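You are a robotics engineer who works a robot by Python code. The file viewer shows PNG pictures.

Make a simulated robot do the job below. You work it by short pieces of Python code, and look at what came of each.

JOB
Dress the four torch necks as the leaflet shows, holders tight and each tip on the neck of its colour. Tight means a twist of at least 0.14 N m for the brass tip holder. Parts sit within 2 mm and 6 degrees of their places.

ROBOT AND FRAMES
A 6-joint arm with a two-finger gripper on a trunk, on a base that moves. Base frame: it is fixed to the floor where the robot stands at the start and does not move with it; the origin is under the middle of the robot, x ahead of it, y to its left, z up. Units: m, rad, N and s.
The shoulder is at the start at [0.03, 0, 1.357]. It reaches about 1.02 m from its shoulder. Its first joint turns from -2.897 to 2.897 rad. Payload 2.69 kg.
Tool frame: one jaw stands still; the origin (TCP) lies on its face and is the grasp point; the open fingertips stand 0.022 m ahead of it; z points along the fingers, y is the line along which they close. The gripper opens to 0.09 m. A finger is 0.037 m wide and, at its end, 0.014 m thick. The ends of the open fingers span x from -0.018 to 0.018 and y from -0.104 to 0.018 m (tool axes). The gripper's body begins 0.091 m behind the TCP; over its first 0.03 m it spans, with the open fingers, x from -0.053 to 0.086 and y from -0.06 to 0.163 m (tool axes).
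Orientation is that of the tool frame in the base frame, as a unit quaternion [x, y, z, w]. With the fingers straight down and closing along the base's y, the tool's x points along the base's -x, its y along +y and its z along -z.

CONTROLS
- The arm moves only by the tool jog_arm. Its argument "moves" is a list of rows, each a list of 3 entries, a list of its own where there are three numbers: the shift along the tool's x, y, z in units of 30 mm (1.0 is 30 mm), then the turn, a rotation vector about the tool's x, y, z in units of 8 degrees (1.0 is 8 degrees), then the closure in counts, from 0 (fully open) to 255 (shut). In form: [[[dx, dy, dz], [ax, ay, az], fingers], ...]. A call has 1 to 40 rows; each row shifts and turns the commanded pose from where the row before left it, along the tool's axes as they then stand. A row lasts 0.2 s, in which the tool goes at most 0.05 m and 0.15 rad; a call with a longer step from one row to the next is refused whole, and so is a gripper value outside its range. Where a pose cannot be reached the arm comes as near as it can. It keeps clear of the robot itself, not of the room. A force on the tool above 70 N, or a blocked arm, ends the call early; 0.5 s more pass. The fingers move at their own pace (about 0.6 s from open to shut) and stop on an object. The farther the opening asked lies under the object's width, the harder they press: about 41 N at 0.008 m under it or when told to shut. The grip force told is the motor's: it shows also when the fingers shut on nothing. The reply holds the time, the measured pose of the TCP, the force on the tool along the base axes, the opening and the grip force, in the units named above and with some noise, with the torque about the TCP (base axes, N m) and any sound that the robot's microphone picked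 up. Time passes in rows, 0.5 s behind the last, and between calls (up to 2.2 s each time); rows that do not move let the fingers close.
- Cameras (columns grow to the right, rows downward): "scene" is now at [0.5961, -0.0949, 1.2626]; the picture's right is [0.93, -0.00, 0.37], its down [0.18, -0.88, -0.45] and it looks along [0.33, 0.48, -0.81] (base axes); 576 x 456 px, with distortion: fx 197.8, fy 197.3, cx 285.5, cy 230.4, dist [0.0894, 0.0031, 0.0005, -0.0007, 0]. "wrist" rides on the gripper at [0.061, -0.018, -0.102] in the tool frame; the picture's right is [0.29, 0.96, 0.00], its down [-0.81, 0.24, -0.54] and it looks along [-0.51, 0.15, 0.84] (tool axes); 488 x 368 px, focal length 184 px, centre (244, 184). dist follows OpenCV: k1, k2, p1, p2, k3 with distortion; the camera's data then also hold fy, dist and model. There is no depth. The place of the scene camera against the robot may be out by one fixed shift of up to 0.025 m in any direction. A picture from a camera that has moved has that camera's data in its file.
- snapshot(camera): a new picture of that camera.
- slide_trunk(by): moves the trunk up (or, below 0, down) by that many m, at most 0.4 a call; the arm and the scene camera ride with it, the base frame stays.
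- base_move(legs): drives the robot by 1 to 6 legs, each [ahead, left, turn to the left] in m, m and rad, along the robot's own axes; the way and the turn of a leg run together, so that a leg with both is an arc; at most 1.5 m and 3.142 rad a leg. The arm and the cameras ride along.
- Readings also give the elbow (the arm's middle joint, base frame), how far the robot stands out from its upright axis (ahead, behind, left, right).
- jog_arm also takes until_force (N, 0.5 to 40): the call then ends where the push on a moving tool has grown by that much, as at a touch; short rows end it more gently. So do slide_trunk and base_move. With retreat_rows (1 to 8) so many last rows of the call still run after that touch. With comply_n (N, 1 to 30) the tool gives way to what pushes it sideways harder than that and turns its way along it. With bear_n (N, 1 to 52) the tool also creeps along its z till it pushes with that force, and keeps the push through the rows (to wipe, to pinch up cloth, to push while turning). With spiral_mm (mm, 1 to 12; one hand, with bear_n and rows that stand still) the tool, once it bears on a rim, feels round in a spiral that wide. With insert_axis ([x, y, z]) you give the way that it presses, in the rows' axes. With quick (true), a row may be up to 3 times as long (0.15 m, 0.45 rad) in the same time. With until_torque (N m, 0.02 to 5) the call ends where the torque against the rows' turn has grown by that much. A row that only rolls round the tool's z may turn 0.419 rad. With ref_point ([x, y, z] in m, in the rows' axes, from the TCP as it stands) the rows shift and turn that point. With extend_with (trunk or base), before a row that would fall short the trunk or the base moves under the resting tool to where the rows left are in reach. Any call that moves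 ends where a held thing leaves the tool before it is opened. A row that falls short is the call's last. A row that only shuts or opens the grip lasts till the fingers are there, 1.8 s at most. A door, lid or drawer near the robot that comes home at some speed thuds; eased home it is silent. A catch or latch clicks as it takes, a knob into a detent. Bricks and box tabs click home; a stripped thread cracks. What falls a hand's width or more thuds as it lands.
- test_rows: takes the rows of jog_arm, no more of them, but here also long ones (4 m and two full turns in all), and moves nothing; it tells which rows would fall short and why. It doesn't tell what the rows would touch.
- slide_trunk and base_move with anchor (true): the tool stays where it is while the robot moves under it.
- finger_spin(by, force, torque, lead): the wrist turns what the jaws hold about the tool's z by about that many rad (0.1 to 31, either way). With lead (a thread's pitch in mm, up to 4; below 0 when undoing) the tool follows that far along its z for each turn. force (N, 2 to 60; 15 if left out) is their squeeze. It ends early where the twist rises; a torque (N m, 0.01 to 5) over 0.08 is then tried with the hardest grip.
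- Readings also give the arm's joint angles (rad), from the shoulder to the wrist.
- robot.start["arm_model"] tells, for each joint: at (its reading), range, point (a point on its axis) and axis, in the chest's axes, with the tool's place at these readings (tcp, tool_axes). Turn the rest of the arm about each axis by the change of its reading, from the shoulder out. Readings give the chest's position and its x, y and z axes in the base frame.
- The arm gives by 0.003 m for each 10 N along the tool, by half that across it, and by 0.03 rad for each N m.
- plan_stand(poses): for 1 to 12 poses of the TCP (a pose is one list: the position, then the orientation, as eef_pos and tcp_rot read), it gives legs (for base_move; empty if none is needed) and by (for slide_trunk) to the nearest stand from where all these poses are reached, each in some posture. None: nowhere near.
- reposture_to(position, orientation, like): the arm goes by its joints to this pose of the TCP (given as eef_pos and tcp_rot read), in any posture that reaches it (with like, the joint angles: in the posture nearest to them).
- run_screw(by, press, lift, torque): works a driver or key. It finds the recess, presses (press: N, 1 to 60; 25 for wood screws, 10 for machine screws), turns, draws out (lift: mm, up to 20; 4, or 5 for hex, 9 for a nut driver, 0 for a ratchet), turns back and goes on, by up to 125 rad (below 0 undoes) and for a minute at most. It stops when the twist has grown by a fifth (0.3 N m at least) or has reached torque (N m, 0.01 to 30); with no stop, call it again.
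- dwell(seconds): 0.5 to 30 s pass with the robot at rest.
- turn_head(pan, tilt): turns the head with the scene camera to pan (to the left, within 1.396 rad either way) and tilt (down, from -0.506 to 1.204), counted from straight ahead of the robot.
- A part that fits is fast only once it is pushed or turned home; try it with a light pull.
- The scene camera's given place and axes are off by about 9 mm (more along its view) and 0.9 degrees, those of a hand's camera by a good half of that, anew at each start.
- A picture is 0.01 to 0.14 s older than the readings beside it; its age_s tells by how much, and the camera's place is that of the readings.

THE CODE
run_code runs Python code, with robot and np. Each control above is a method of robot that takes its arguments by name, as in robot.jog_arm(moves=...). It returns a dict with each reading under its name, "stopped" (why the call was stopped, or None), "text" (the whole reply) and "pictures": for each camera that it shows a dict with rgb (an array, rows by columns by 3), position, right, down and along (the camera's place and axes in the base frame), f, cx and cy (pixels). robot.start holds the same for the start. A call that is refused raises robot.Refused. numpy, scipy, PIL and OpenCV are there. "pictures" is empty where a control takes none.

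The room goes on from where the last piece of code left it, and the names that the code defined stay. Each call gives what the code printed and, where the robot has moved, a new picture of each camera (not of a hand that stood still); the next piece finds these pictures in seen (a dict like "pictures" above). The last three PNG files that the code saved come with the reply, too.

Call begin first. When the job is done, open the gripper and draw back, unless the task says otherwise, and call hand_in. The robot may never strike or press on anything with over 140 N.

Request:
begin()

```text
The code runs in /workdir/runs/start0.
time_s: 0.0
eef_pos: [0.5593, -0.2687, 1.1919]
tcp_rot: [-0.001, 1.0, 0.002, -0.001]
contact_force: [-0.6, -0.2, -1.6]
torque: [0.01, 0.0, 0.0]
gripper_width: 0.09
grasp_force: 0.0
joint angles: [0.469, 0.665, 0.0, 1.63, 0.0, 0.843, -0.469]
elbow: [0.2829, -0.1264, 1.6533]
trunk travel left (down, up): [-0.426, 0.114]
robot x, y, heading: [-0.0006, 0.0023, 0.001]
stands out: [0.627, 0.27, 0.27, 0.375]
chest position: [0.0048, -0.0013, 1.3564]
chest axes: [[1.0, 0.0, -0.0032], [0.0, 1.0, 0.0014], [0.0032, -0.0014, 1.0]]
head pan, tilt: [-0.382, -0.499]
at 0 s; pictures: scene, wrist
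```

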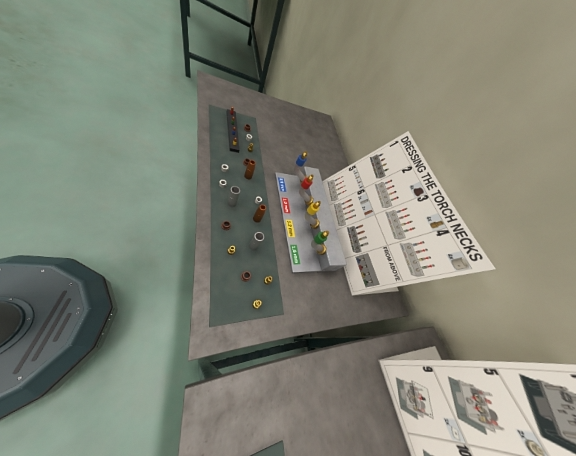

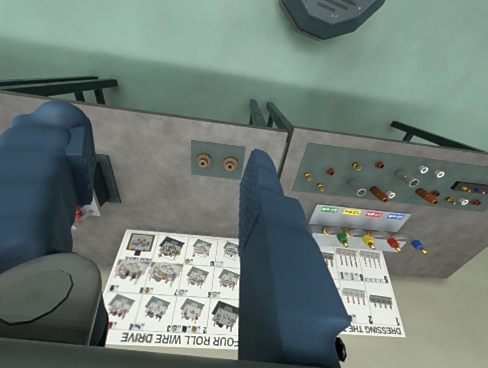

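```python
import cv2, json
from PIL import Image
print(robot.start.keys())
for k,v in robot.start.items():
    if k not in ('pictures',): print(k, v)
for k,p in robot.start['pictures'].items():
    print(k, {a:b for a,b in p.items() if a!='rgb'})
def save(im,name,s=1):
    im=np.asarray(im)
    if s!=1: im=cv2.resize(im,None,fx=s,fy=s,interpolation=cv2.INTER_CUBIC)
    Image.fromarray(im).save(name)
p=robot.start['pictures']['scene']['rgb']
save(p[110:310,310:510],'a.png',5)
save(p[90:340,190:350],'b.png',5)
```

```text
dict_keys(['stopped', 'text', 'time_s', 'eef_pos', 'tcp_rot', 'contact_force', 'torque', 'gripper_width', 'grasp_force', 'joint angles', 'elbow', 'trunk travel left (down, up)', 'robot x, y, heading', 'stands out', 'chest position', 'chest axes', 'head pan, tilt', 'pictures', 'arm_model'])
stopped None
text time_s: 0.0
eef_pos: [0.5593, -0.2687, 1.1919]
tcp_rot: [-0.001, 1.0, 0.002, -0.001]
contact_force: [-0.6, -0.2, -1.6]
torque: [0.01, 0.0, 0.0]
gripper_width: 0.09
grasp_force: 0.0
joint angles: [0.469, 0.665, 0.0, 1.63, 0.0, 0.843, -0.469]
elbow: [0.2829, -0.1264, 1.6533]
trunk travel left (down, up): [-0.426, 0.114]
robot x, y, heading: [-0.0006, 0.0023, 0.001]
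stands out: [0.627, 0.27, 0.27, 0.375]
chest position: [0.0048, -0.0013, 1.3564]
chest axes: [[1.0, 0.0, -0.0032], [0.0, 1.0, 0.0014], [0.0032, -0.0014, 1.0]]
head pan, tilt: [-0.382, -0.499]
time_s 0.0
eef_pos [0.5593, -0.2687, 1.1919]
tcp_rot [-0.001, 1.0, 0.002, -0.001]
contact_force [-0.6, -0.2, -1.6]
torque [0.01, 0.0, 0.0]
gripper_width 0.09
grasp_force 0.0
joint angles [0.469, 0.665, 0.0, 1.63, 0.0, 0.843, -0.469]
elbow [0.2829, -0.1264, 1.6533]
trunk travel left (down, up) [-0.426, 0.114]
robot x, y, heading [-0.0006, 0.0023, 0.001]
stands out [0.627, 0.27, 0.27, 0.375]
chest position [0.0048, -0.0013, 1.3564]
chest axes [[1.0, 0.0, -0.0032], [0.0, 1.0, 0.0014], [0.0032, -0.0014, 1.0]]
head pan, tilt [-0.382, -0.499]
arm_model {'at': [0.46967, 0.66567, 0.0, 1.62996, 0.0007, 0.84369, -0.47002], 'range': [[-2.86234, 2.86234], [-1.46608, 2.05949], [0.0, 0.0], [0.03491, 2.56563], [-2.86234, 2.86234], [-2.00713, 2.00713], [-3.00197, 3.00197]], 'point': [[0.0262, 0.0017, -0.1724], [0.0257, 0.0019, 0.0008], [0.0924, -0.0319, 0.0967], [0.2759, -0.1251, 0.2963], [0.3794, -0.1776, 0.2469], [0.5499, -0.2641, 0.0787], [0.5502, -0.2642, 0.0087]], 'axis': [[0.0032, -0.0014, -1.0], [0.4525, 0.8917, 0.0002], [0.0, 0.0, 0.0], [0.4525, 0.8917, 0.0002], [0.6696, -0.3397, -0.6605], [0.4529, 0.8915, 0.0007], [0.0053, -0.0019, -1.0]], 'slides': [False, False, False, False, False, False, False], 'tcp': [0.5511, -0.2645, -0.1593], 'tool_axes': [[-1.0, 0.0, -0.0053], [0.0, 1.0, -0.0019], [0.0053, -0.0019, -1.0]]}
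scene {'position': array([ 0.5961, -0.0949,  1.2626]), 'right': array([ 9.284e-01, -4.000e-04,  3.715e-01]), 'down': array([ 0.1781, -0.8772, -0.4459]), 'along': array([ 0.326 ,  0.4802, -0.8143]), 'f': 197.8, 'cx': 285.5, 'cy': 230.4, 'fy': 197.3, 'dist': array([ 0.0894,  0.0031,  0.0005, -0.0007,  0.    ]), 'model': 'radial', 'age_s': 0.026}
wrist {'position': array([ 0.4983, -0.2877,  1.295 ]), 'right': array([-0.2869,  0.958 ,  0.001 ]), 'down': array([0.8092, 0.2417, 0.5356]), 'along': array([ 0.5128,  0.1544, -0.8446]), 'f': 184.0, 'cx': 244.0, 'cy': 184.0, 'age_s': 0.029}
at 0 s; pictures: a.png, b.png
```

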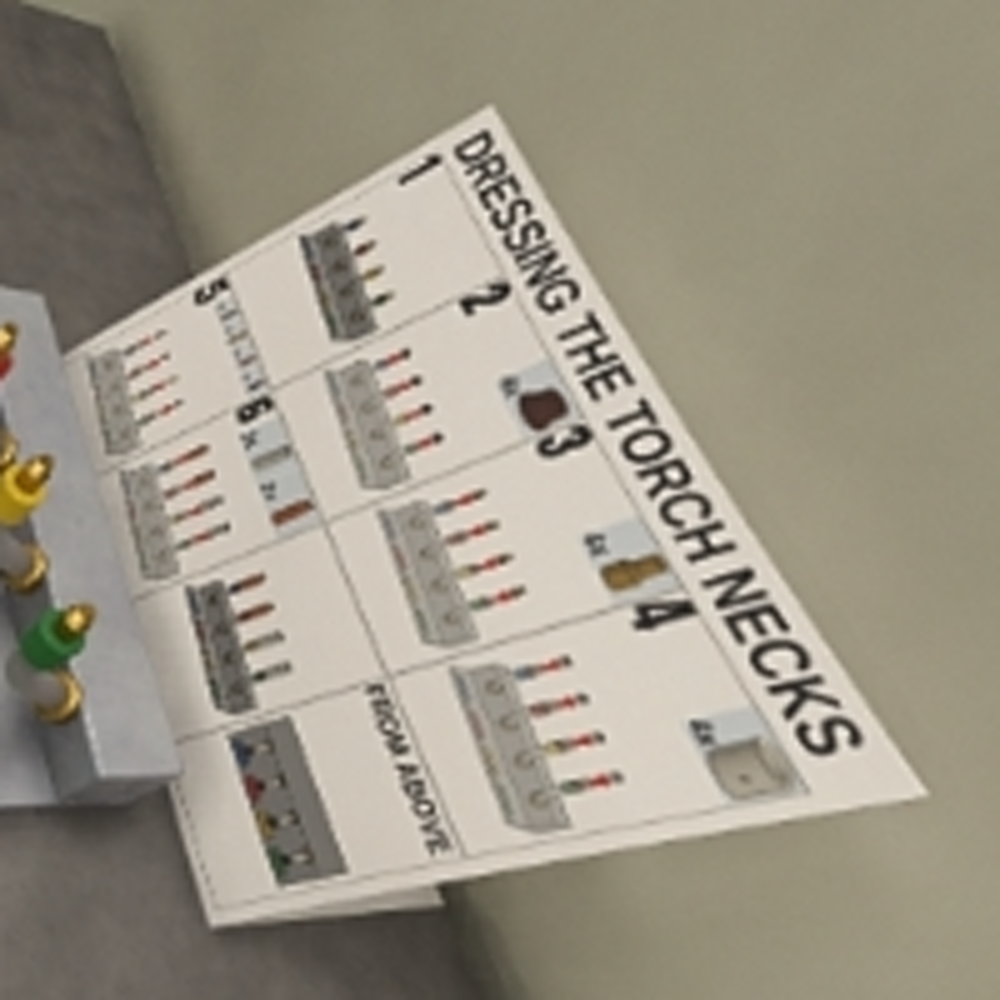

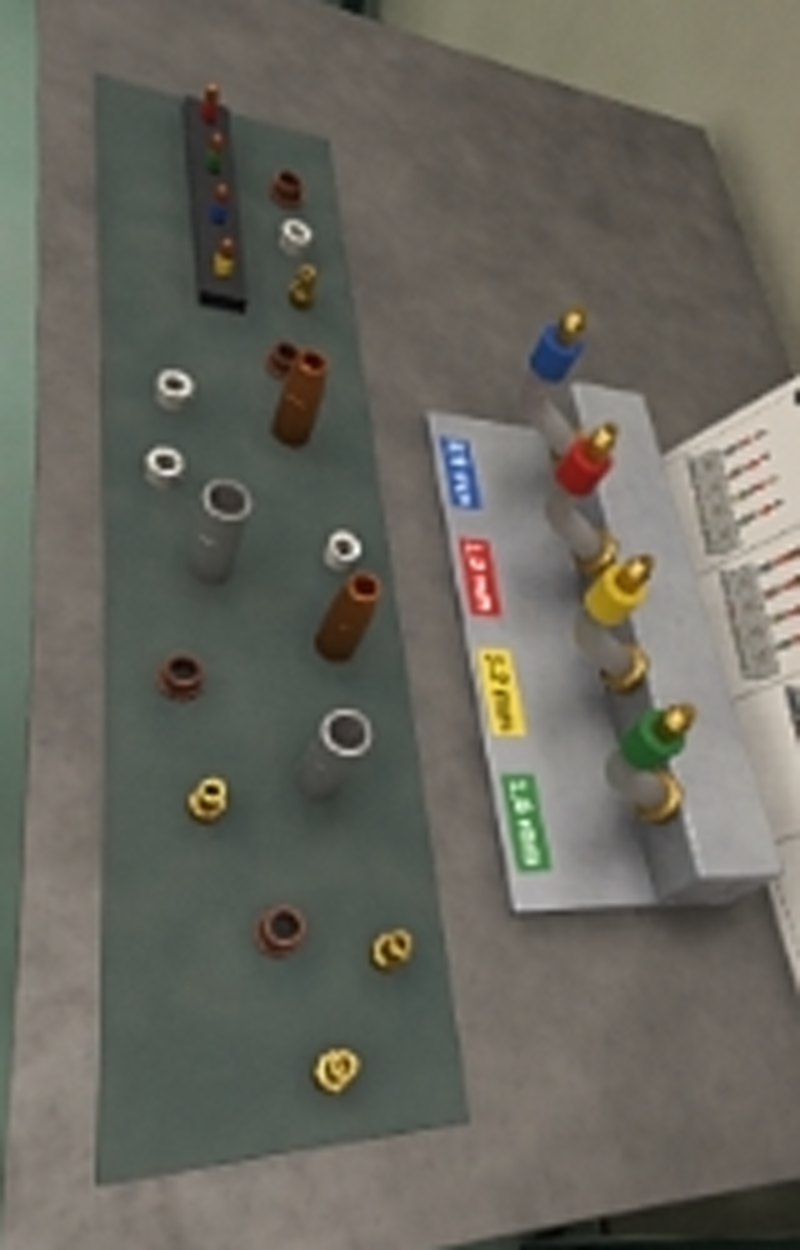

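```python
from scipy.spatial.transform import Rotation as Rot
np.set_printoptions(precision=4,suppress=True,linewidth=150)
def camR(p): 
    R=np.array([p['right'],p['down'],p['along']]).T
    u,s,vt=np.linalg.svd(R); return u@vt
def KD(p):
    return np.array([[p['f'],0,p['cx']],[0,p.get('fy',p['f']),p['cy']],[0,0,1.]]), np.array(p.get('dist',np.zeros(5)),float)
def ray(p,uv):
    K,D=KD(p)
    x=cv2.undistortPointsIter(np.array([[uv]],float),K,D,None,None,(3,50,1e-9))[0,0]
    d=camR(p)@np.array([x[0],x[1],1]); return np.array(p['position'],float), d/np.linalg.norm(d)
def proj(p,X):
    K,D=KD(p); X=np.atleast_2d(X)
    Xc=(X-p['position'])@camR(p)
    return cv2.projectPoints(Xc.reshape(-1,1,3),np.zeros(3),np.zeros(3),K,D)[0].reshape(-1,2)
def tri(obs):
    A=np.zeros((3,3));b=np.zeros(3);rs=[ray(p,uv) for p,uv in obs]
    for o,d in rs:
        M=np.eye(3)-np.outer(d,d);A+=M;b+=M@o
    X=np.linalg.solve(A,b)
    return X,[round(float(np.linalg.norm(np.cross(X-o,d))),4) for o,d in rs]
def onz(p,uv,z):
    o,d=ray(p,uv); return o+d*(z-o[2])/d[2]
S0=robot.start['pictures']['scene'];W0=robot.start['pictures']['wrist']
save(W0['rgb'][120:350,280:488],'a.png',5)
print(tri([(S0,(209.5,326.6)),(W0,(307,143))]))
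print(tri([(S0,(283.6,314.6)),(W0,(293,190))]))
print(tri([(S0,(257,304)),(W0,(308,176))]))
print(tri([(S0,(302,159)),(W0,(417,245))]))
print(tri([(S0,(409,131)),(W0,(405,337))]))
```

```text
(array([ 0.6206, -0.0675,  0.7984]), [0.0017, 0.0017])
(array([ 0.7704, -0.0442,  0.8119]), [0.0016, 0.0016])
(array([ 0.7065, -0.0266,  0.8196]), [0.0012, 0.0012])
(array([0.7694, 0.3126, 0.9426]), [0.0006, 0.0006])
(array([0.991 , 0.348 , 1.0792]), [0.0059, 0.0059])
at 0 s; pictures: a.png
```

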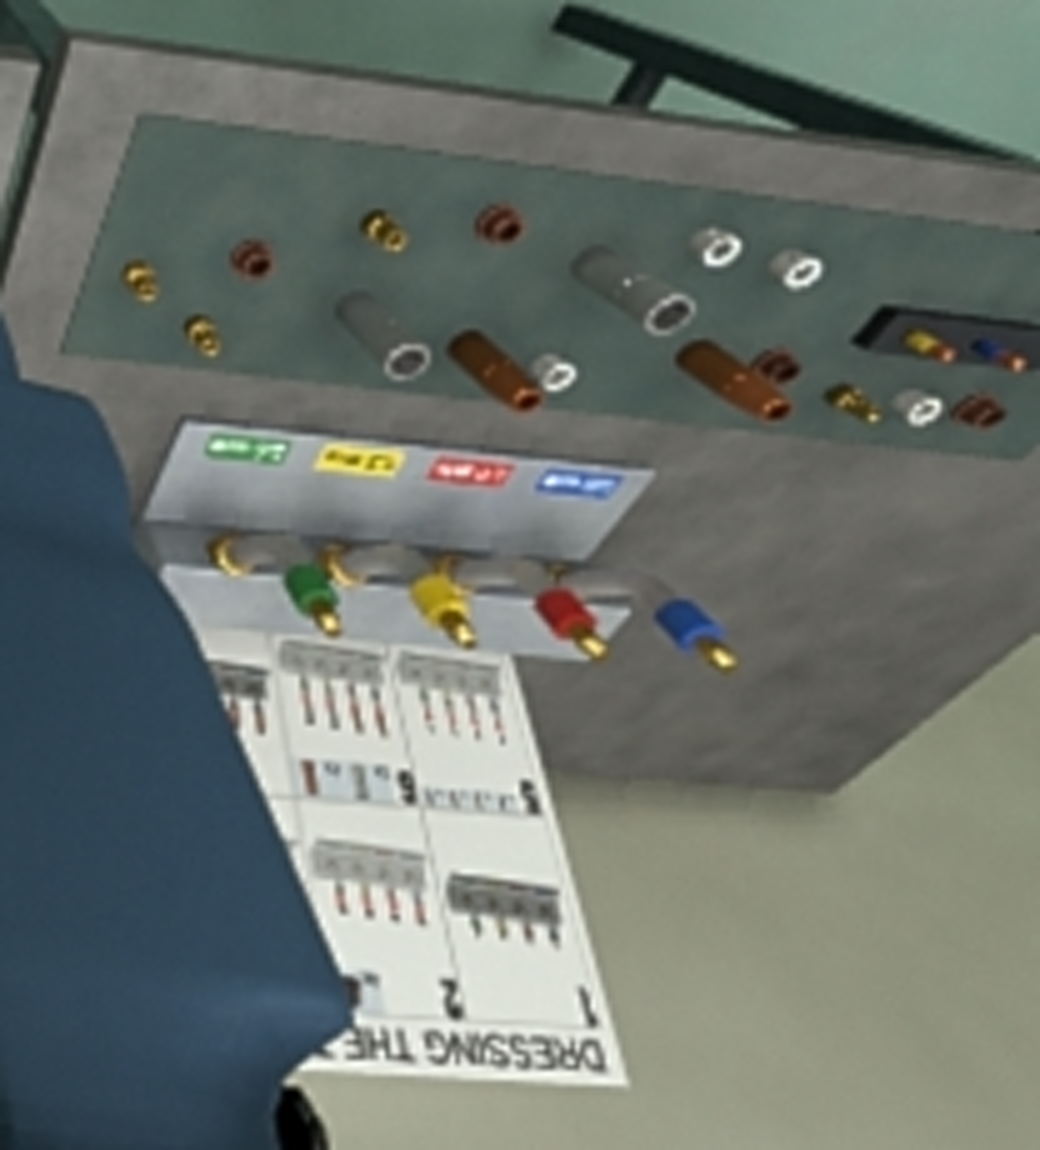

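```python
for n,uv in dict(m1=(209.5,105),m2=(256,118),m3=(283.6,314.6),m4=(209.5,326.6),t1=(189,360),t2=(197,71),t3=(331,116),t4=(407,316),pl1=(275.6,172.5),pl2=(292.8,272)).items():
    print(n,onz(S0,uv,0.805))
def w(x,y): return (280+x/5-0.4,120+y/5-0.4)
def s(x,y): return (190+x/5-0.4,90+y/5-0.4)
for n,a,b in [('green',s(682,712),w(331,628)),('yel',s(642,562),w(465,640)),('red',s(606,430),w(598,653)),('blue',s(575,316),w(728,665)),
  ('noz1',s(346,733),w(407,360)),('noz2',s(364,586),w(527,399)),('noz3',s(227,498),w(671,313)),('noz4',s(312,361),w(776,406))]:
    print(n,tri([(S0,a),(W0,b)]))
print(tri([(S0,(495,268)),(W0,(405,337))]))
q=[0,1,0,0]
print(robot.plan_stand(poses=[[0.8,0.05,0.95]+q,[0.8,0.32,0.95]+q,[0.8,0.05,1.1]+q,[0.8,0.32,1.1]+q,[0.65,-0.03,0.83]+q,[0.68,0.6,0.83]+q,[0.68,0.6,1.05]+q]))
```

```text
m1 [0.5133 0.5876 0.805 ]
m2 [0.6647 0.6166 0.805 ]
m3 [ 0.7746 -0.0439  0.805 ]
m4 [ 0.6217 -0.0687  0.805 ]
t1 [ 0.5991 -0.1185  0.805 ]
t2 [0.4535 0.7329 0.805 ]
t3 [1.0082 0.831  0.805 ]
t4 [ 1.1499 -0.0266  0.805 ]
pl1 [0.7446 0.3841 0.805 ]
pl2 [0.7995 0.0566 0.805 ]
green (array([0.81  , 0.0981, 0.9592]), [0.0023, 0.0023])
yel (array([0.7916, 0.1646, 0.9669]), [0.0015, 0.0015])
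red (array([0.7713, 0.2238, 0.9779]), [0.0008, 0.0008])
blue (array([0.7512, 0.2752, 0.9896]), [0.0007, 0.0007])
noz1 (array([0.6855, 0.1063, 0.8756]), [0.0017, 0.0017])
noz2 (array([0.6886, 0.1864, 0.8772]), [0.002, 0.002])
noz3 (array([0.6192, 0.2205, 0.8765]), [0.0033, 0.0033])
noz4 (array([0.652 , 0.3226, 0.8784]), [0.0031, 0.0031])
(array([ 0.6654, -0.0765,  1.2286]), [0.0044, 0.0044])
{'stopped': None, 'text': 'legs: [[0.225, 0.225, 0.0]]\nby: 0.0', 'legs': [[0.225, 0.225, 0.0]], 'by': 0.0, 'pictures': {}}
at 0 s; pictures: scene, wrist
```

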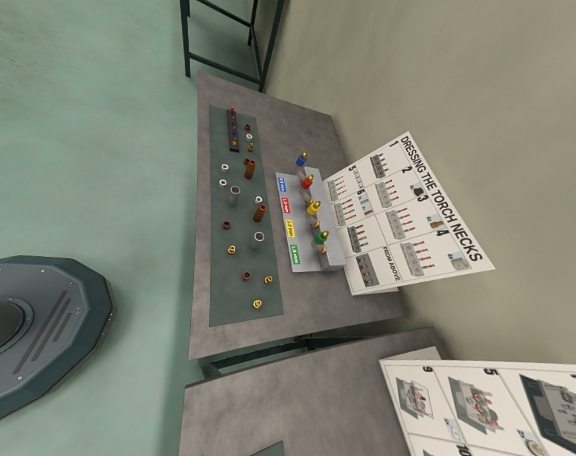

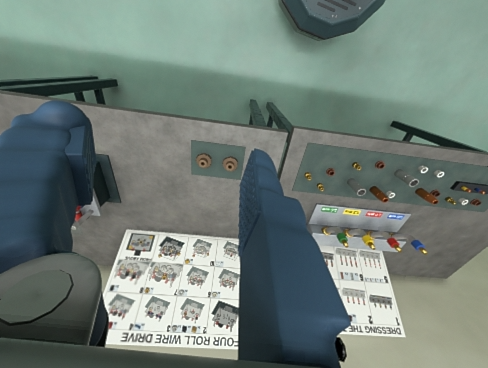

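```python
r=robot.base_move(legs=[[0.17,0.16,0.0],[0,0,0.165]])
print(r['text'])
```

```text
time_s: 2.5
eef_pos: [0.7653, -0.011, 1.1915]
tcp_rot: [-0.083, 0.997, 0.0, -0.001]
contact_force: [-0.5, 0.0, 0.5]
torque: [0.01, 0.02, -0.01]
gripper_width: 0.09
grasp_force: 0.1
joint angles: [0.471, 0.667, 0.0, 1.628, 0.0, 0.846, -0.471]
elbow: [0.468, 0.0817, 1.6526]
trunk travel left (down, up): [-0.426, 0.114]
robot x, y, heading: [0.1711, 0.1599, 0.168]
stands out: [0.627, 0.27, 0.27, 0.376]
chest position: [0.1742, 0.1583, 1.3564]
chest axes: [[0.9863, 0.165, -0.003], [-0.1649, 0.9863, 0.0018], [0.0032, -0.0013, 1.0]]
head pan, tilt: [-0.382, -0.499]
at 3 s; pictures: scene, wrist
```

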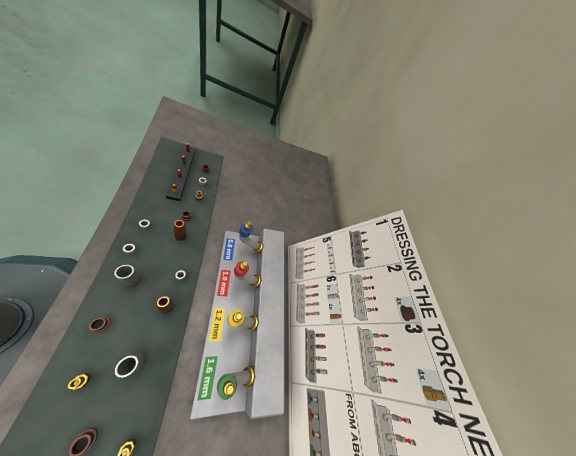

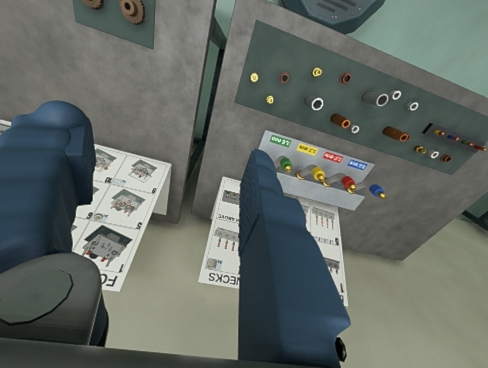

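```python
import time,pickle
G={'g':0}
last=r
def Rq(q): return Rot.from_quat(q).as_matrix()
def pose(r): return np.array(r['eef_pos']),Rq(r['tcp_rot'])
for i in range(4):
    a=robot.snapshot(camera='wrist'); print(list(a.keys()) if i==0 else '', a['text'].replace('\n',' | '))
    print({k:v for k,v in a['pictures']['wrist'].items() if k!='rgb'})
for i in range(4):
    a=robot.jog_arm(moves=[[[0,0,0],[0,0,0],0]]*2); print(a['eef_pos'],a['tcp_rot'],a['joint angles'],a['contact_force'],list(a['pictures'].keys()))
print(a['text'])
save(np.rot90(seen['scene']['rgb'][200:456,280:520]),'a.png',5)
```

```text
['stopped', 'text', 'taken', 'pictures'] taken
{'position': array([ 0.7088, -0.0411,  1.2944]), 'right': array([-0.4431,  0.8965,  0.0015]), 'down': array([0.758 , 0.3738, 0.5346]), 'along': array([ 0.4786,  0.238 , -0.8451]), 'f': 184.0, 'cx': 244.0, 'cy': 184.0, 'age_s': 0.052}
 taken
{'position': array([ 0.7088, -0.0411,  1.2944]), 'right': array([-0.4431,  0.8965,  0.0015]), 'down': array([0.758 , 0.3738, 0.5346]), 'along': array([ 0.4786,  0.238 , -0.8451]), 'f': 184.0, 'cx': 244.0, 'cy': 184.0, 'age_s': 0.052}
 taken
{'position': array([ 0.7088, -0.0411,  1.2944]), 'right': array([-0.4431,  0.8965,  0.0015]), 'down': array([0.758 , 0.3738, 0.5346]), 'along': array([ 0.4786,  0.238 , -0.8451]), 'f': 184.0, 'cx': 244.0, 'cy': 184.0, 'age_s': 0.052}
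 taken
{'position': array([ 0.7088, -0.0411,  1.2944]), 'right': array([-0.4431,  0.8965,  0.0015]), 'down': array([0.758 , 0.3738, 0.5346]), 'along': array([ 0.4786,  0.238 , -0.8451]), 'f': 184.0, 'cx': 244.0, 'cy': 184.0, 'age_s': 0.052}
[0.7639, -0.0102, 1.1944] [-0.083, 0.997, 0.0, -0.001] [0.469, 0.661, 0.0, 1.634, 0.002, 0.846, -0.469] [-0.9, 0.2, 0.5] []
[0.764, -0.0102, 1.1944] [-0.083, 0.997, 0.0, -0.001] [0.468, 0.661, 0.0, 1.634, 0.002, 0.846, -0.469] [0.3, -0.8, -0.4] []
[0.764, -0.0102, 1.1944] [-0.083, 0.997, 0.0, -0.001] [0.469, 0.661, 0.0, 1.634, 0.002, 0.846, -0.469] [0.4, -0.5, 0.1] []
[0.764, -0.0102, 1.1943] [-0.083, 0.997, 0.0, -0.001] [0.469, 0.661, 0.0, 1.634, 0.002, 0.846, -0.469] [-0.4, -0.8, 0.1] []
time_s: 5.2
eef_pos: [0.764, -0.0102, 1.1943]
tcp_rot: [-0.083, 0.997, 0.0, -0.001]
contact_force: [-0.4, -0.8, 0.1]
mean force: [-0.42, 0.14, -0.01]
torque: [-0.01, 0.0, -0.01]
gripper_width: 0.09
grasp_force: 0.1
joint angles: [0.469, 0.661, 0.0, 1.634, 0.002, 0.846, -0.469]
elbow: [0.4684, 0.083, 1.6522]
joints allow a turn about the tool's z of: [3.491, -2.443]
trunk travel left (down, up): [-0.426, 0.114]
robot x, y, heading: [0.1711, 0.1599, 0.168]
stands out: [0.626, 0.27, 0.27, 0.374]
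chest position: [0.1739, 0.1603, 1.3563]
chest axes: [[0.9864, 0.1643, -0.0032], [-0.1643, 0.9864, 0.0014], [0.0034, -0.0009, 1.0]]
head pan, tilt: [-0.382, -0.499]
at 5 s; pictures: scene, wrist, a.png
```

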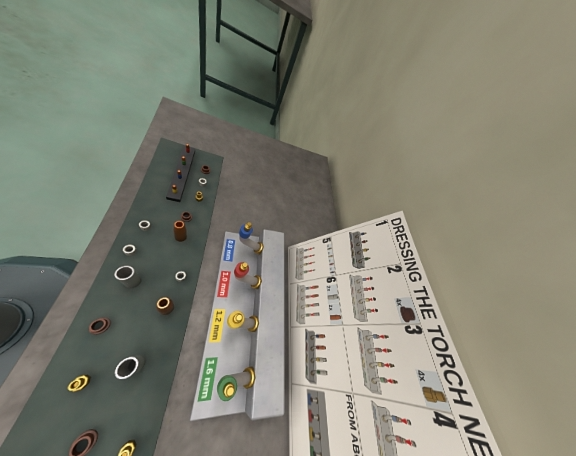

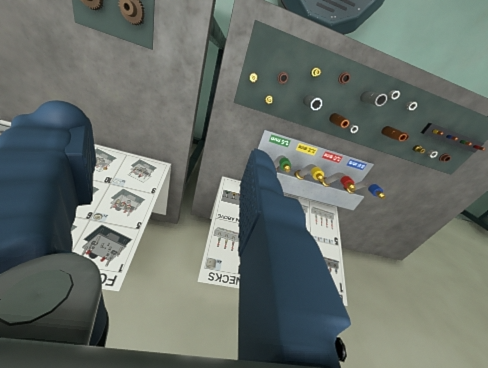

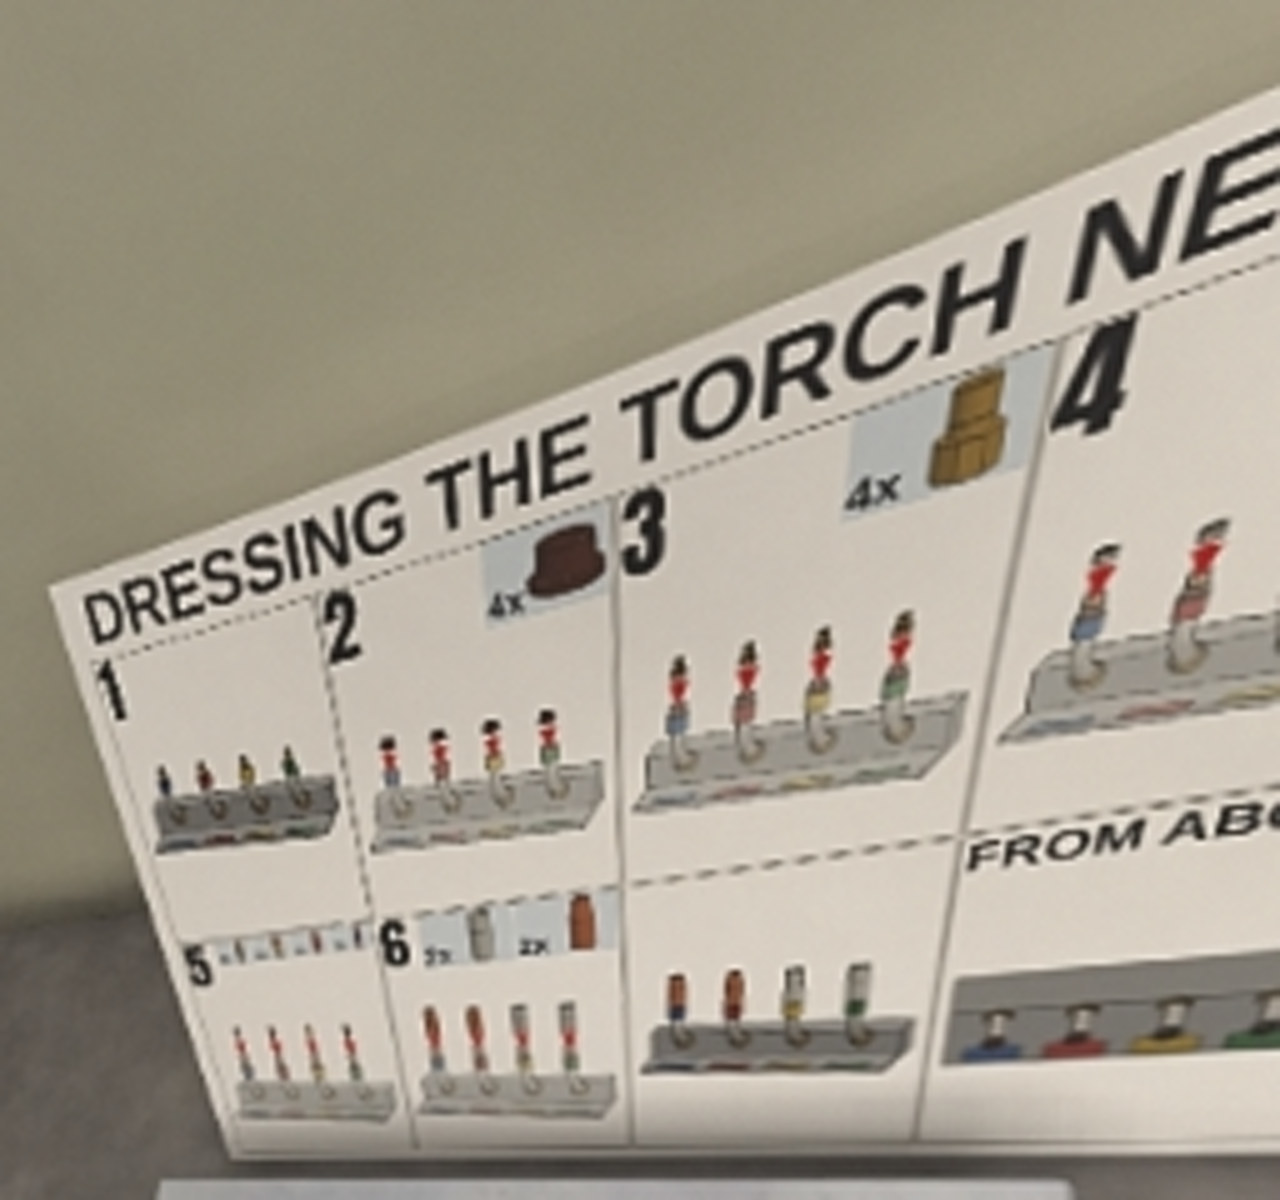

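```python
def rd(n=1):
    global last
    last=robot.jog_arm(moves=[[[0,0,0],[0,0,0],G['g']]]*n); return last
CMD={'p':np.array(a['eef_pos']),'R':Rq(a['tcp_rot'])}
def rows_to(p0,R0,p1,R1,step=0.03,astep=0.12,g=None,nmin=1):
    g=G['g'] if g is None else g
    rv=Rot.from_matrix(R0.T@R1).as_rotvec(); ang=np.linalg.norm(rv)
    pure=np.linalg.norm(rv[:2])<1e-3 and np.linalg.norm(p1-p0)<1e-6
    n=int(max(nmin,np.ceil(np.linalg.norm(p1-p0)/step-1e-9),np.ceil(ang/astep-1e-9)))
    rows=[];R=R0.copy()
    for i in range(n):
        d=R.T@(p1-p0)/n
        rows.append([[float(x) for x in d/0.03],[float(x) for x in rv/n/np.radians(8)],g])
        R=R@Rot.from_rotvec(rv/n).as_matrix()
    return rows
def brief(r):
    return f"t={r['time_s']} p={r['eef_pos']} q={r['tcp_rot']} F={r.get('mean force',r['contact_force'])} T={r['torque']} w={r['gripper_width']} gf={r['grasp_force']} stop={r['stopped']}"
def down(yaw): # fingers down; yaw 0 = closing along base y
    return Rot.from_euler('z',yaw).as_matrix()@np.diag([-1.,1,-1])
def goto(p,R=None,step=0.03,astep=0.12,**kw):
    global last
    p0,R0=pose(last); p=np.array(p,float); R=R0 if R is None else R
    rows=rows_to(p0,R0,p,R,step,astep)
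    while rows:
        last=robot.jog_arm(moves=rows[:40],**kw); rows=rows[40:]
        if last['stopped']: print('STOP',last['stopped']); break
    return last
def snap(c='wrist'): return robot.snapshot(camera=c)['pictures'][c]
last=a
r=goto([0.70,-0.01,1.36],down(0.6)); print(r['text'])
```

```text
time_s: 6.9
eef_pos: [0.7001, -0.0105, 1.3598]
tcp_rot: [-0.294, 0.956, -0.002, 0.0]
contact_force: [0.0, 0.2, 0.8]
torque: [-0.01, 0.04, 0.01]
gripper_width: 0.09
grasp_force: 0.0
joint angles: [0.504, 0.337, 0.0, 1.684, -0.002, 1.115, -0.935]
elbow: [0.3625, 0.1111, 1.7248]
joints allow a turn about the tool's z of: [3.84, -1.92]
trunk travel left (down, up): [-0.426, 0.114]
robot x, y, heading: [0.1711, 0.1599, 0.168]
stands out: [0.555, 0.27, 0.27, 0.36]
chest position: [0.174, 0.1597, 1.3556]
chest axes: [[0.9864, 0.1643, -0.0022], [-0.1643, 0.9864, 0.001], [0.0024, -0.0006, 1.0]]
head pan, tilt: [-0.382, -0.499]
at 7 s; pictures: scene, wrist
```

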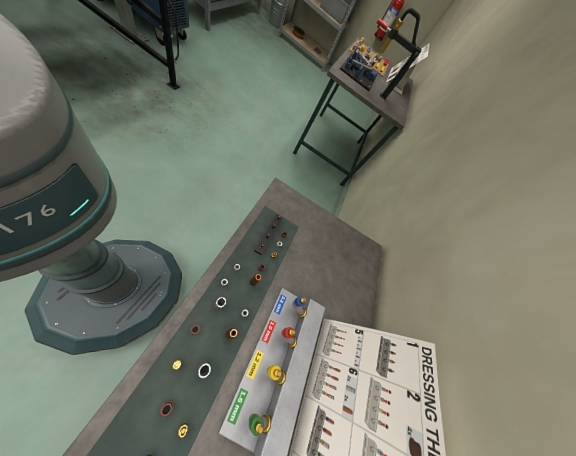

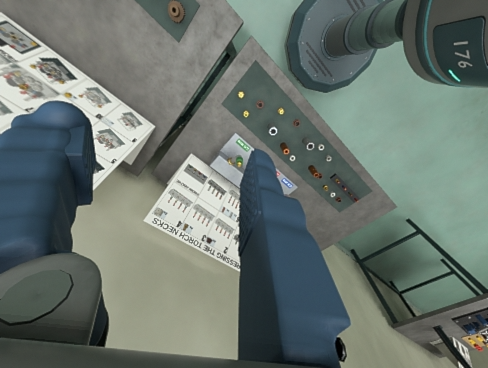

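```python
for nm,P,rr in (('start',S0,robot.start),('now',seen['scene'],last)):
    p,R=pose(rr)
    print(nm,{k:v for k,v in P.items() if k!='rgb'})
    print('in tool',R.T@(P['position']-p)); print(R.T@camR(P))
```

```text
start {'position': array([ 0.5961, -0.0949,  1.2626]), 'right': array([ 0.9284, -0.0004,  0.3715]), 'down': array([ 0.1781, -0.8772, -0.4459]), 'along': array([ 0.326 ,  0.4802, -0.8143]), 'f': 197.8, 'cx': 285.5, 'cy': 230.4, 'fy': 197.3, 'dist': array([ 0.0894,  0.0031,  0.0005, -0.0007,  0.    ]), 'model': 'radial', 'age_s': 0.026}
in tool [-0.037   0.174  -0.0701]
[[-0.9277 -0.1772 -0.3286]
 [-0.0007 -0.8793  0.4763]
 [-0.3734  0.4421  0.8156]]
now {'position': array([0.6332, 0.1536, 1.4293]), 'right': array([0.7666, 0.5229, 0.3727]), 'down': array([ 0.6421, -0.626 , -0.4424]), 'along': array([ 0.002 ,  0.5785, -0.8157]), 'f': 197.8, 'cx': 285.5, 'cy': 230.4, 'fy': 197.3, 'dist': array([ 0.0894,  0.0031,  0.0005, -0.0007,  0.    ]), 'model': 'radial', 'age_s': 0.027}
in tool [-0.0368  0.1731 -0.0702]
[[-0.9275 -0.1799 -0.3277]
 [ 0.0003 -0.877   0.4805]
 [-0.3738  0.4456  0.8135]]
at 7 s; pictures: none, as the robot has not moved
```

```python
r=robot.turn_head(pan=0.3,tilt=0.85); last=r; print(r['text'])
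P=snap('scene'); p,R=pose(r)
print('in tool',R.T@(P['position']-p)); print(R.T@camR(P))
```

```text
time_s: 8.8
eef_pos: [0.7004, -0.0105, 1.3596]
tcp_rot: [-0.294, 0.956, -0.001, -0.001]
contact_force: [-0.7, 0.0, 0.4]
torque: [0.01, 0.03, 0.02]
gripper_width: 0.09
grasp_force: 0.0
joint angles: [0.503, 0.337, 0.0, 1.684, -0.002, 1.117, -0.934]
elbow: [0.3625, 0.1111, 1.7248]
trunk travel left (down, up): [-0.426, 0.114]
robot x, y, heading: [0.1711, 0.1599, 0.168]
stands out: [0.555, 0.27, 0.27, 0.361]
chest position: [0.1744, 0.1595, 1.3556]
chest axes: [[0.9864, 0.1643, -0.0025], [-0.1643, 0.9864, 0.0012], [0.0027, -0.0007, 1.0]]
head pan, tilt: [0.3, 0.852]
in tool [ 0.0309  0.0105 -0.0643]
[[-0.9559 -0.2204  0.1943]
 [-0.001  -0.6589 -0.7523]
 [ 0.2938 -0.7192  0.6296]]
at 9 s; pictures: scene, wrist
```

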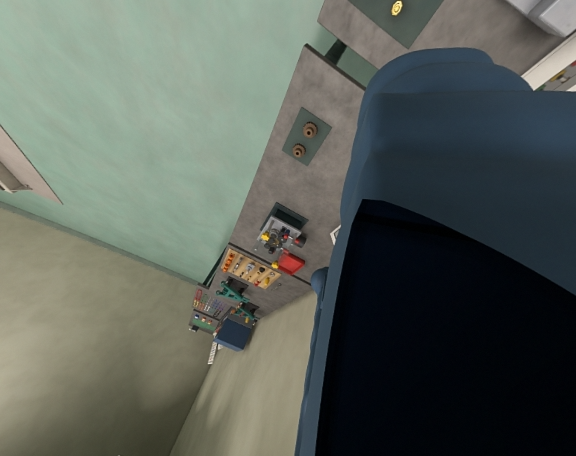

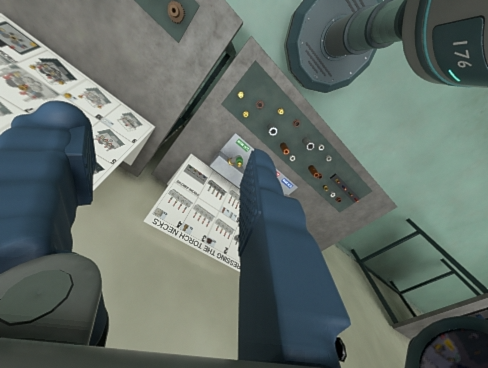

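```python
ims=[]
G['g']=255; rd(1)
for pan,tilt in [(0,0.2),(0.35,0.35),(-0.35,0.35),(0,-0.1)]:
    r=robot.turn_head(pan=pan,tilt=tilt); last=r
    P=snap('scene'); p,R=pose(r)
    print(pan,tilt,r['head pan, tilt'],'in tool',R.T@(P['position']-p))
    ims.append(P['rgb'])
save(np.vstack([np.hstack(ims[:2]),np.hstack(ims[2:])]),'a.png',1.3)
save(snap()['rgb'],'b.png',2.5)
print(brief(last))
```

```text
0 0.2 [0.002, 0.202] in tool [ 0.0002  0.0886 -0.0328]
0.35 0.35 [0.351, 0.349] in tool [ 0.0444  0.0695 -0.0422]
-0.35 0.35 [-0.351, 0.349] in tool [-0.0442  0.0697 -0.0422]
0 -0.1 [0.0, -0.101] in tool [ 0.0002  0.1275 -0.0383]
t=15.4 p=[0.6999, -0.0111, 1.3593] q=[-0.293, 0.956, 0.002, -0.002] F=[0.7, 0.0, 1.7] T=[0.01, -0.01, -0.04] w=0.0 gf=30.7 stop=None
at 15 s; pictures: scene, wrist, a.png, b.png
```

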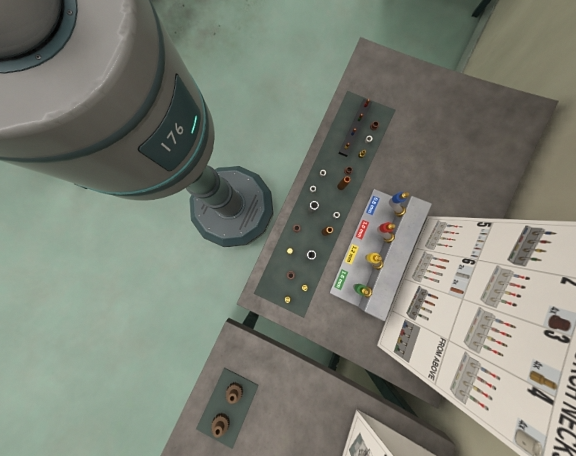

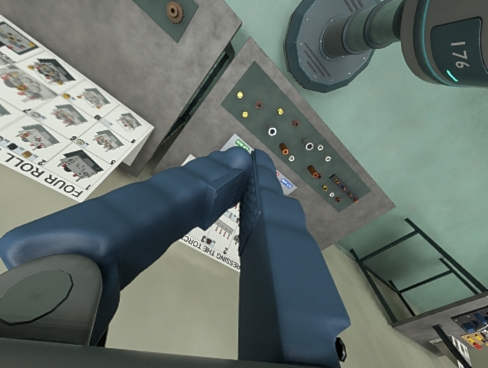

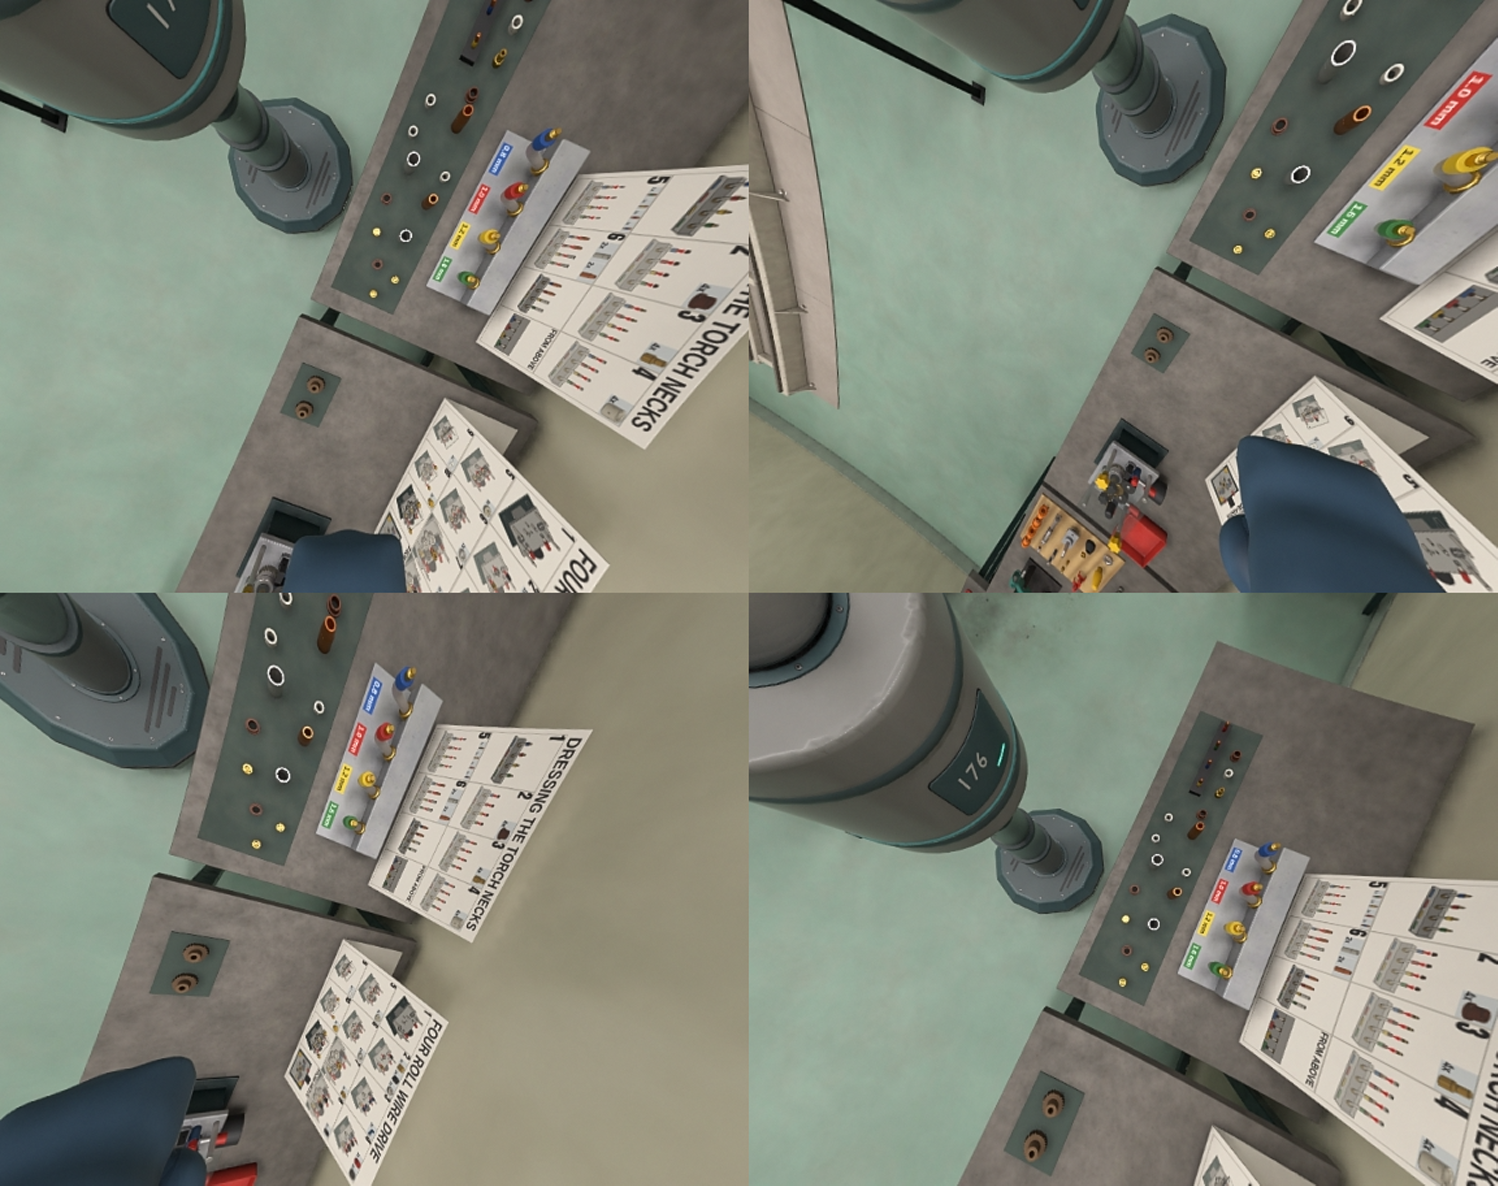

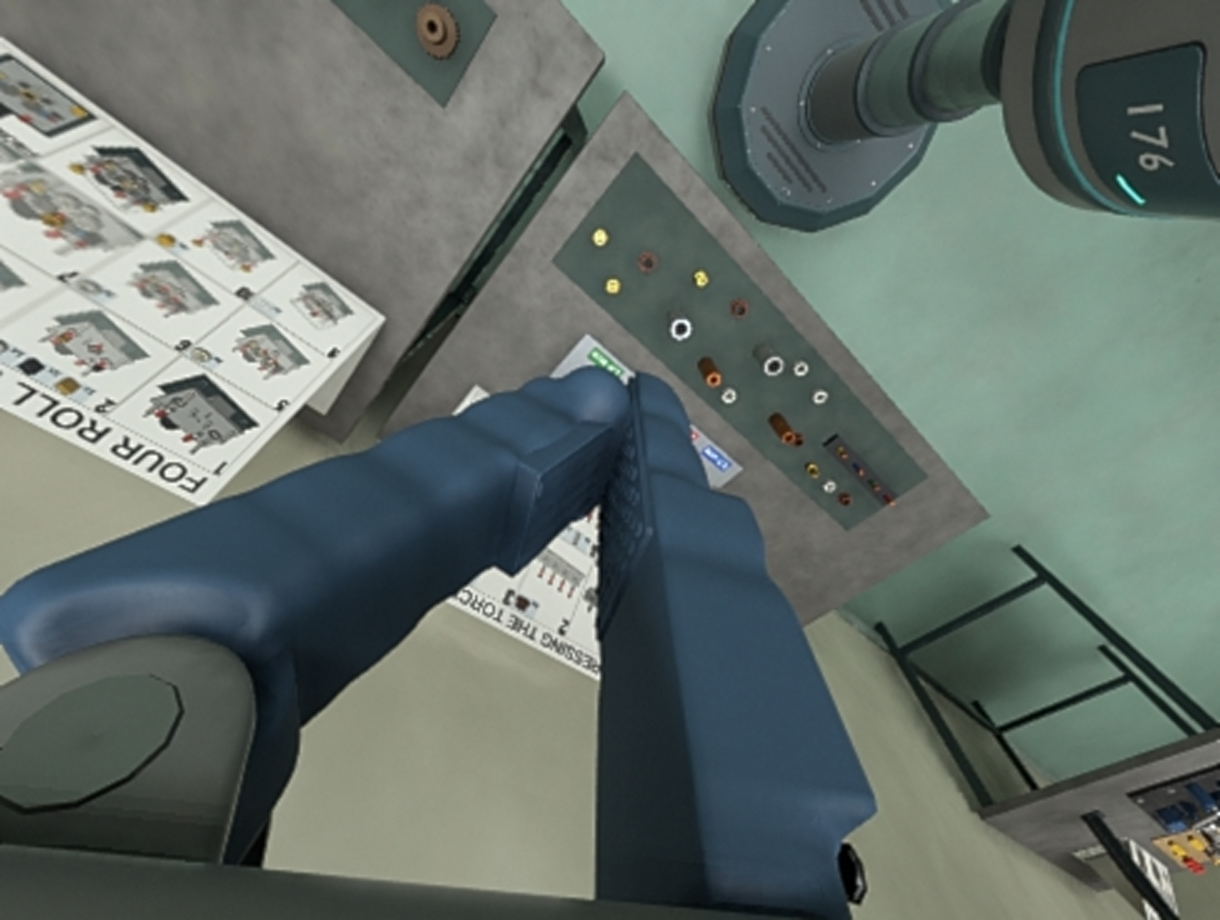

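```python
VIEWS=[]
def view(tag='',cams=('scene','wrist')):
    global last
    last=rd(2)
    v={'tag':tag,'r':{k:x for k,x in last.items() if k!='pictures'}}
    for c in cams: v[c]=snap(c)
    VIEWS.append(v); return v
last=robot.turn_head(pan=0,tilt=0.0)
H=0.165
ims=[]
for p in [(0.66,0.0,1.22),(0.62,0.25,1.22)]:
    goto(p,down(H)); v=view('ov'); print(brief(last)); ims.append(v['scene']['rgb'])
save(ims[0],'a.png',2.4);save(ims[1],'b.png',2.4)
```

```text
t=18.4 p=[0.6603, -0.001, 1.2198] q=[-0.084, 0.996, -0.001, 0.001] F=[-0.2, 0.11, -0.03] T=[-0.04, 0.02, -0.04] w=0.0 gf=30.5 stop=None
t=21.8 p=[0.6206, 0.2511, 1.2205] q=[-0.084, 0.996, -0.001, 0.002] F=[-0.12, 0.22, 0.23] T=[-0.03, 0.01, -0.02] w=0.0 gf=31.1 stop=None
at 22 s; pictures: scene, wrist, a.png, b.png
```

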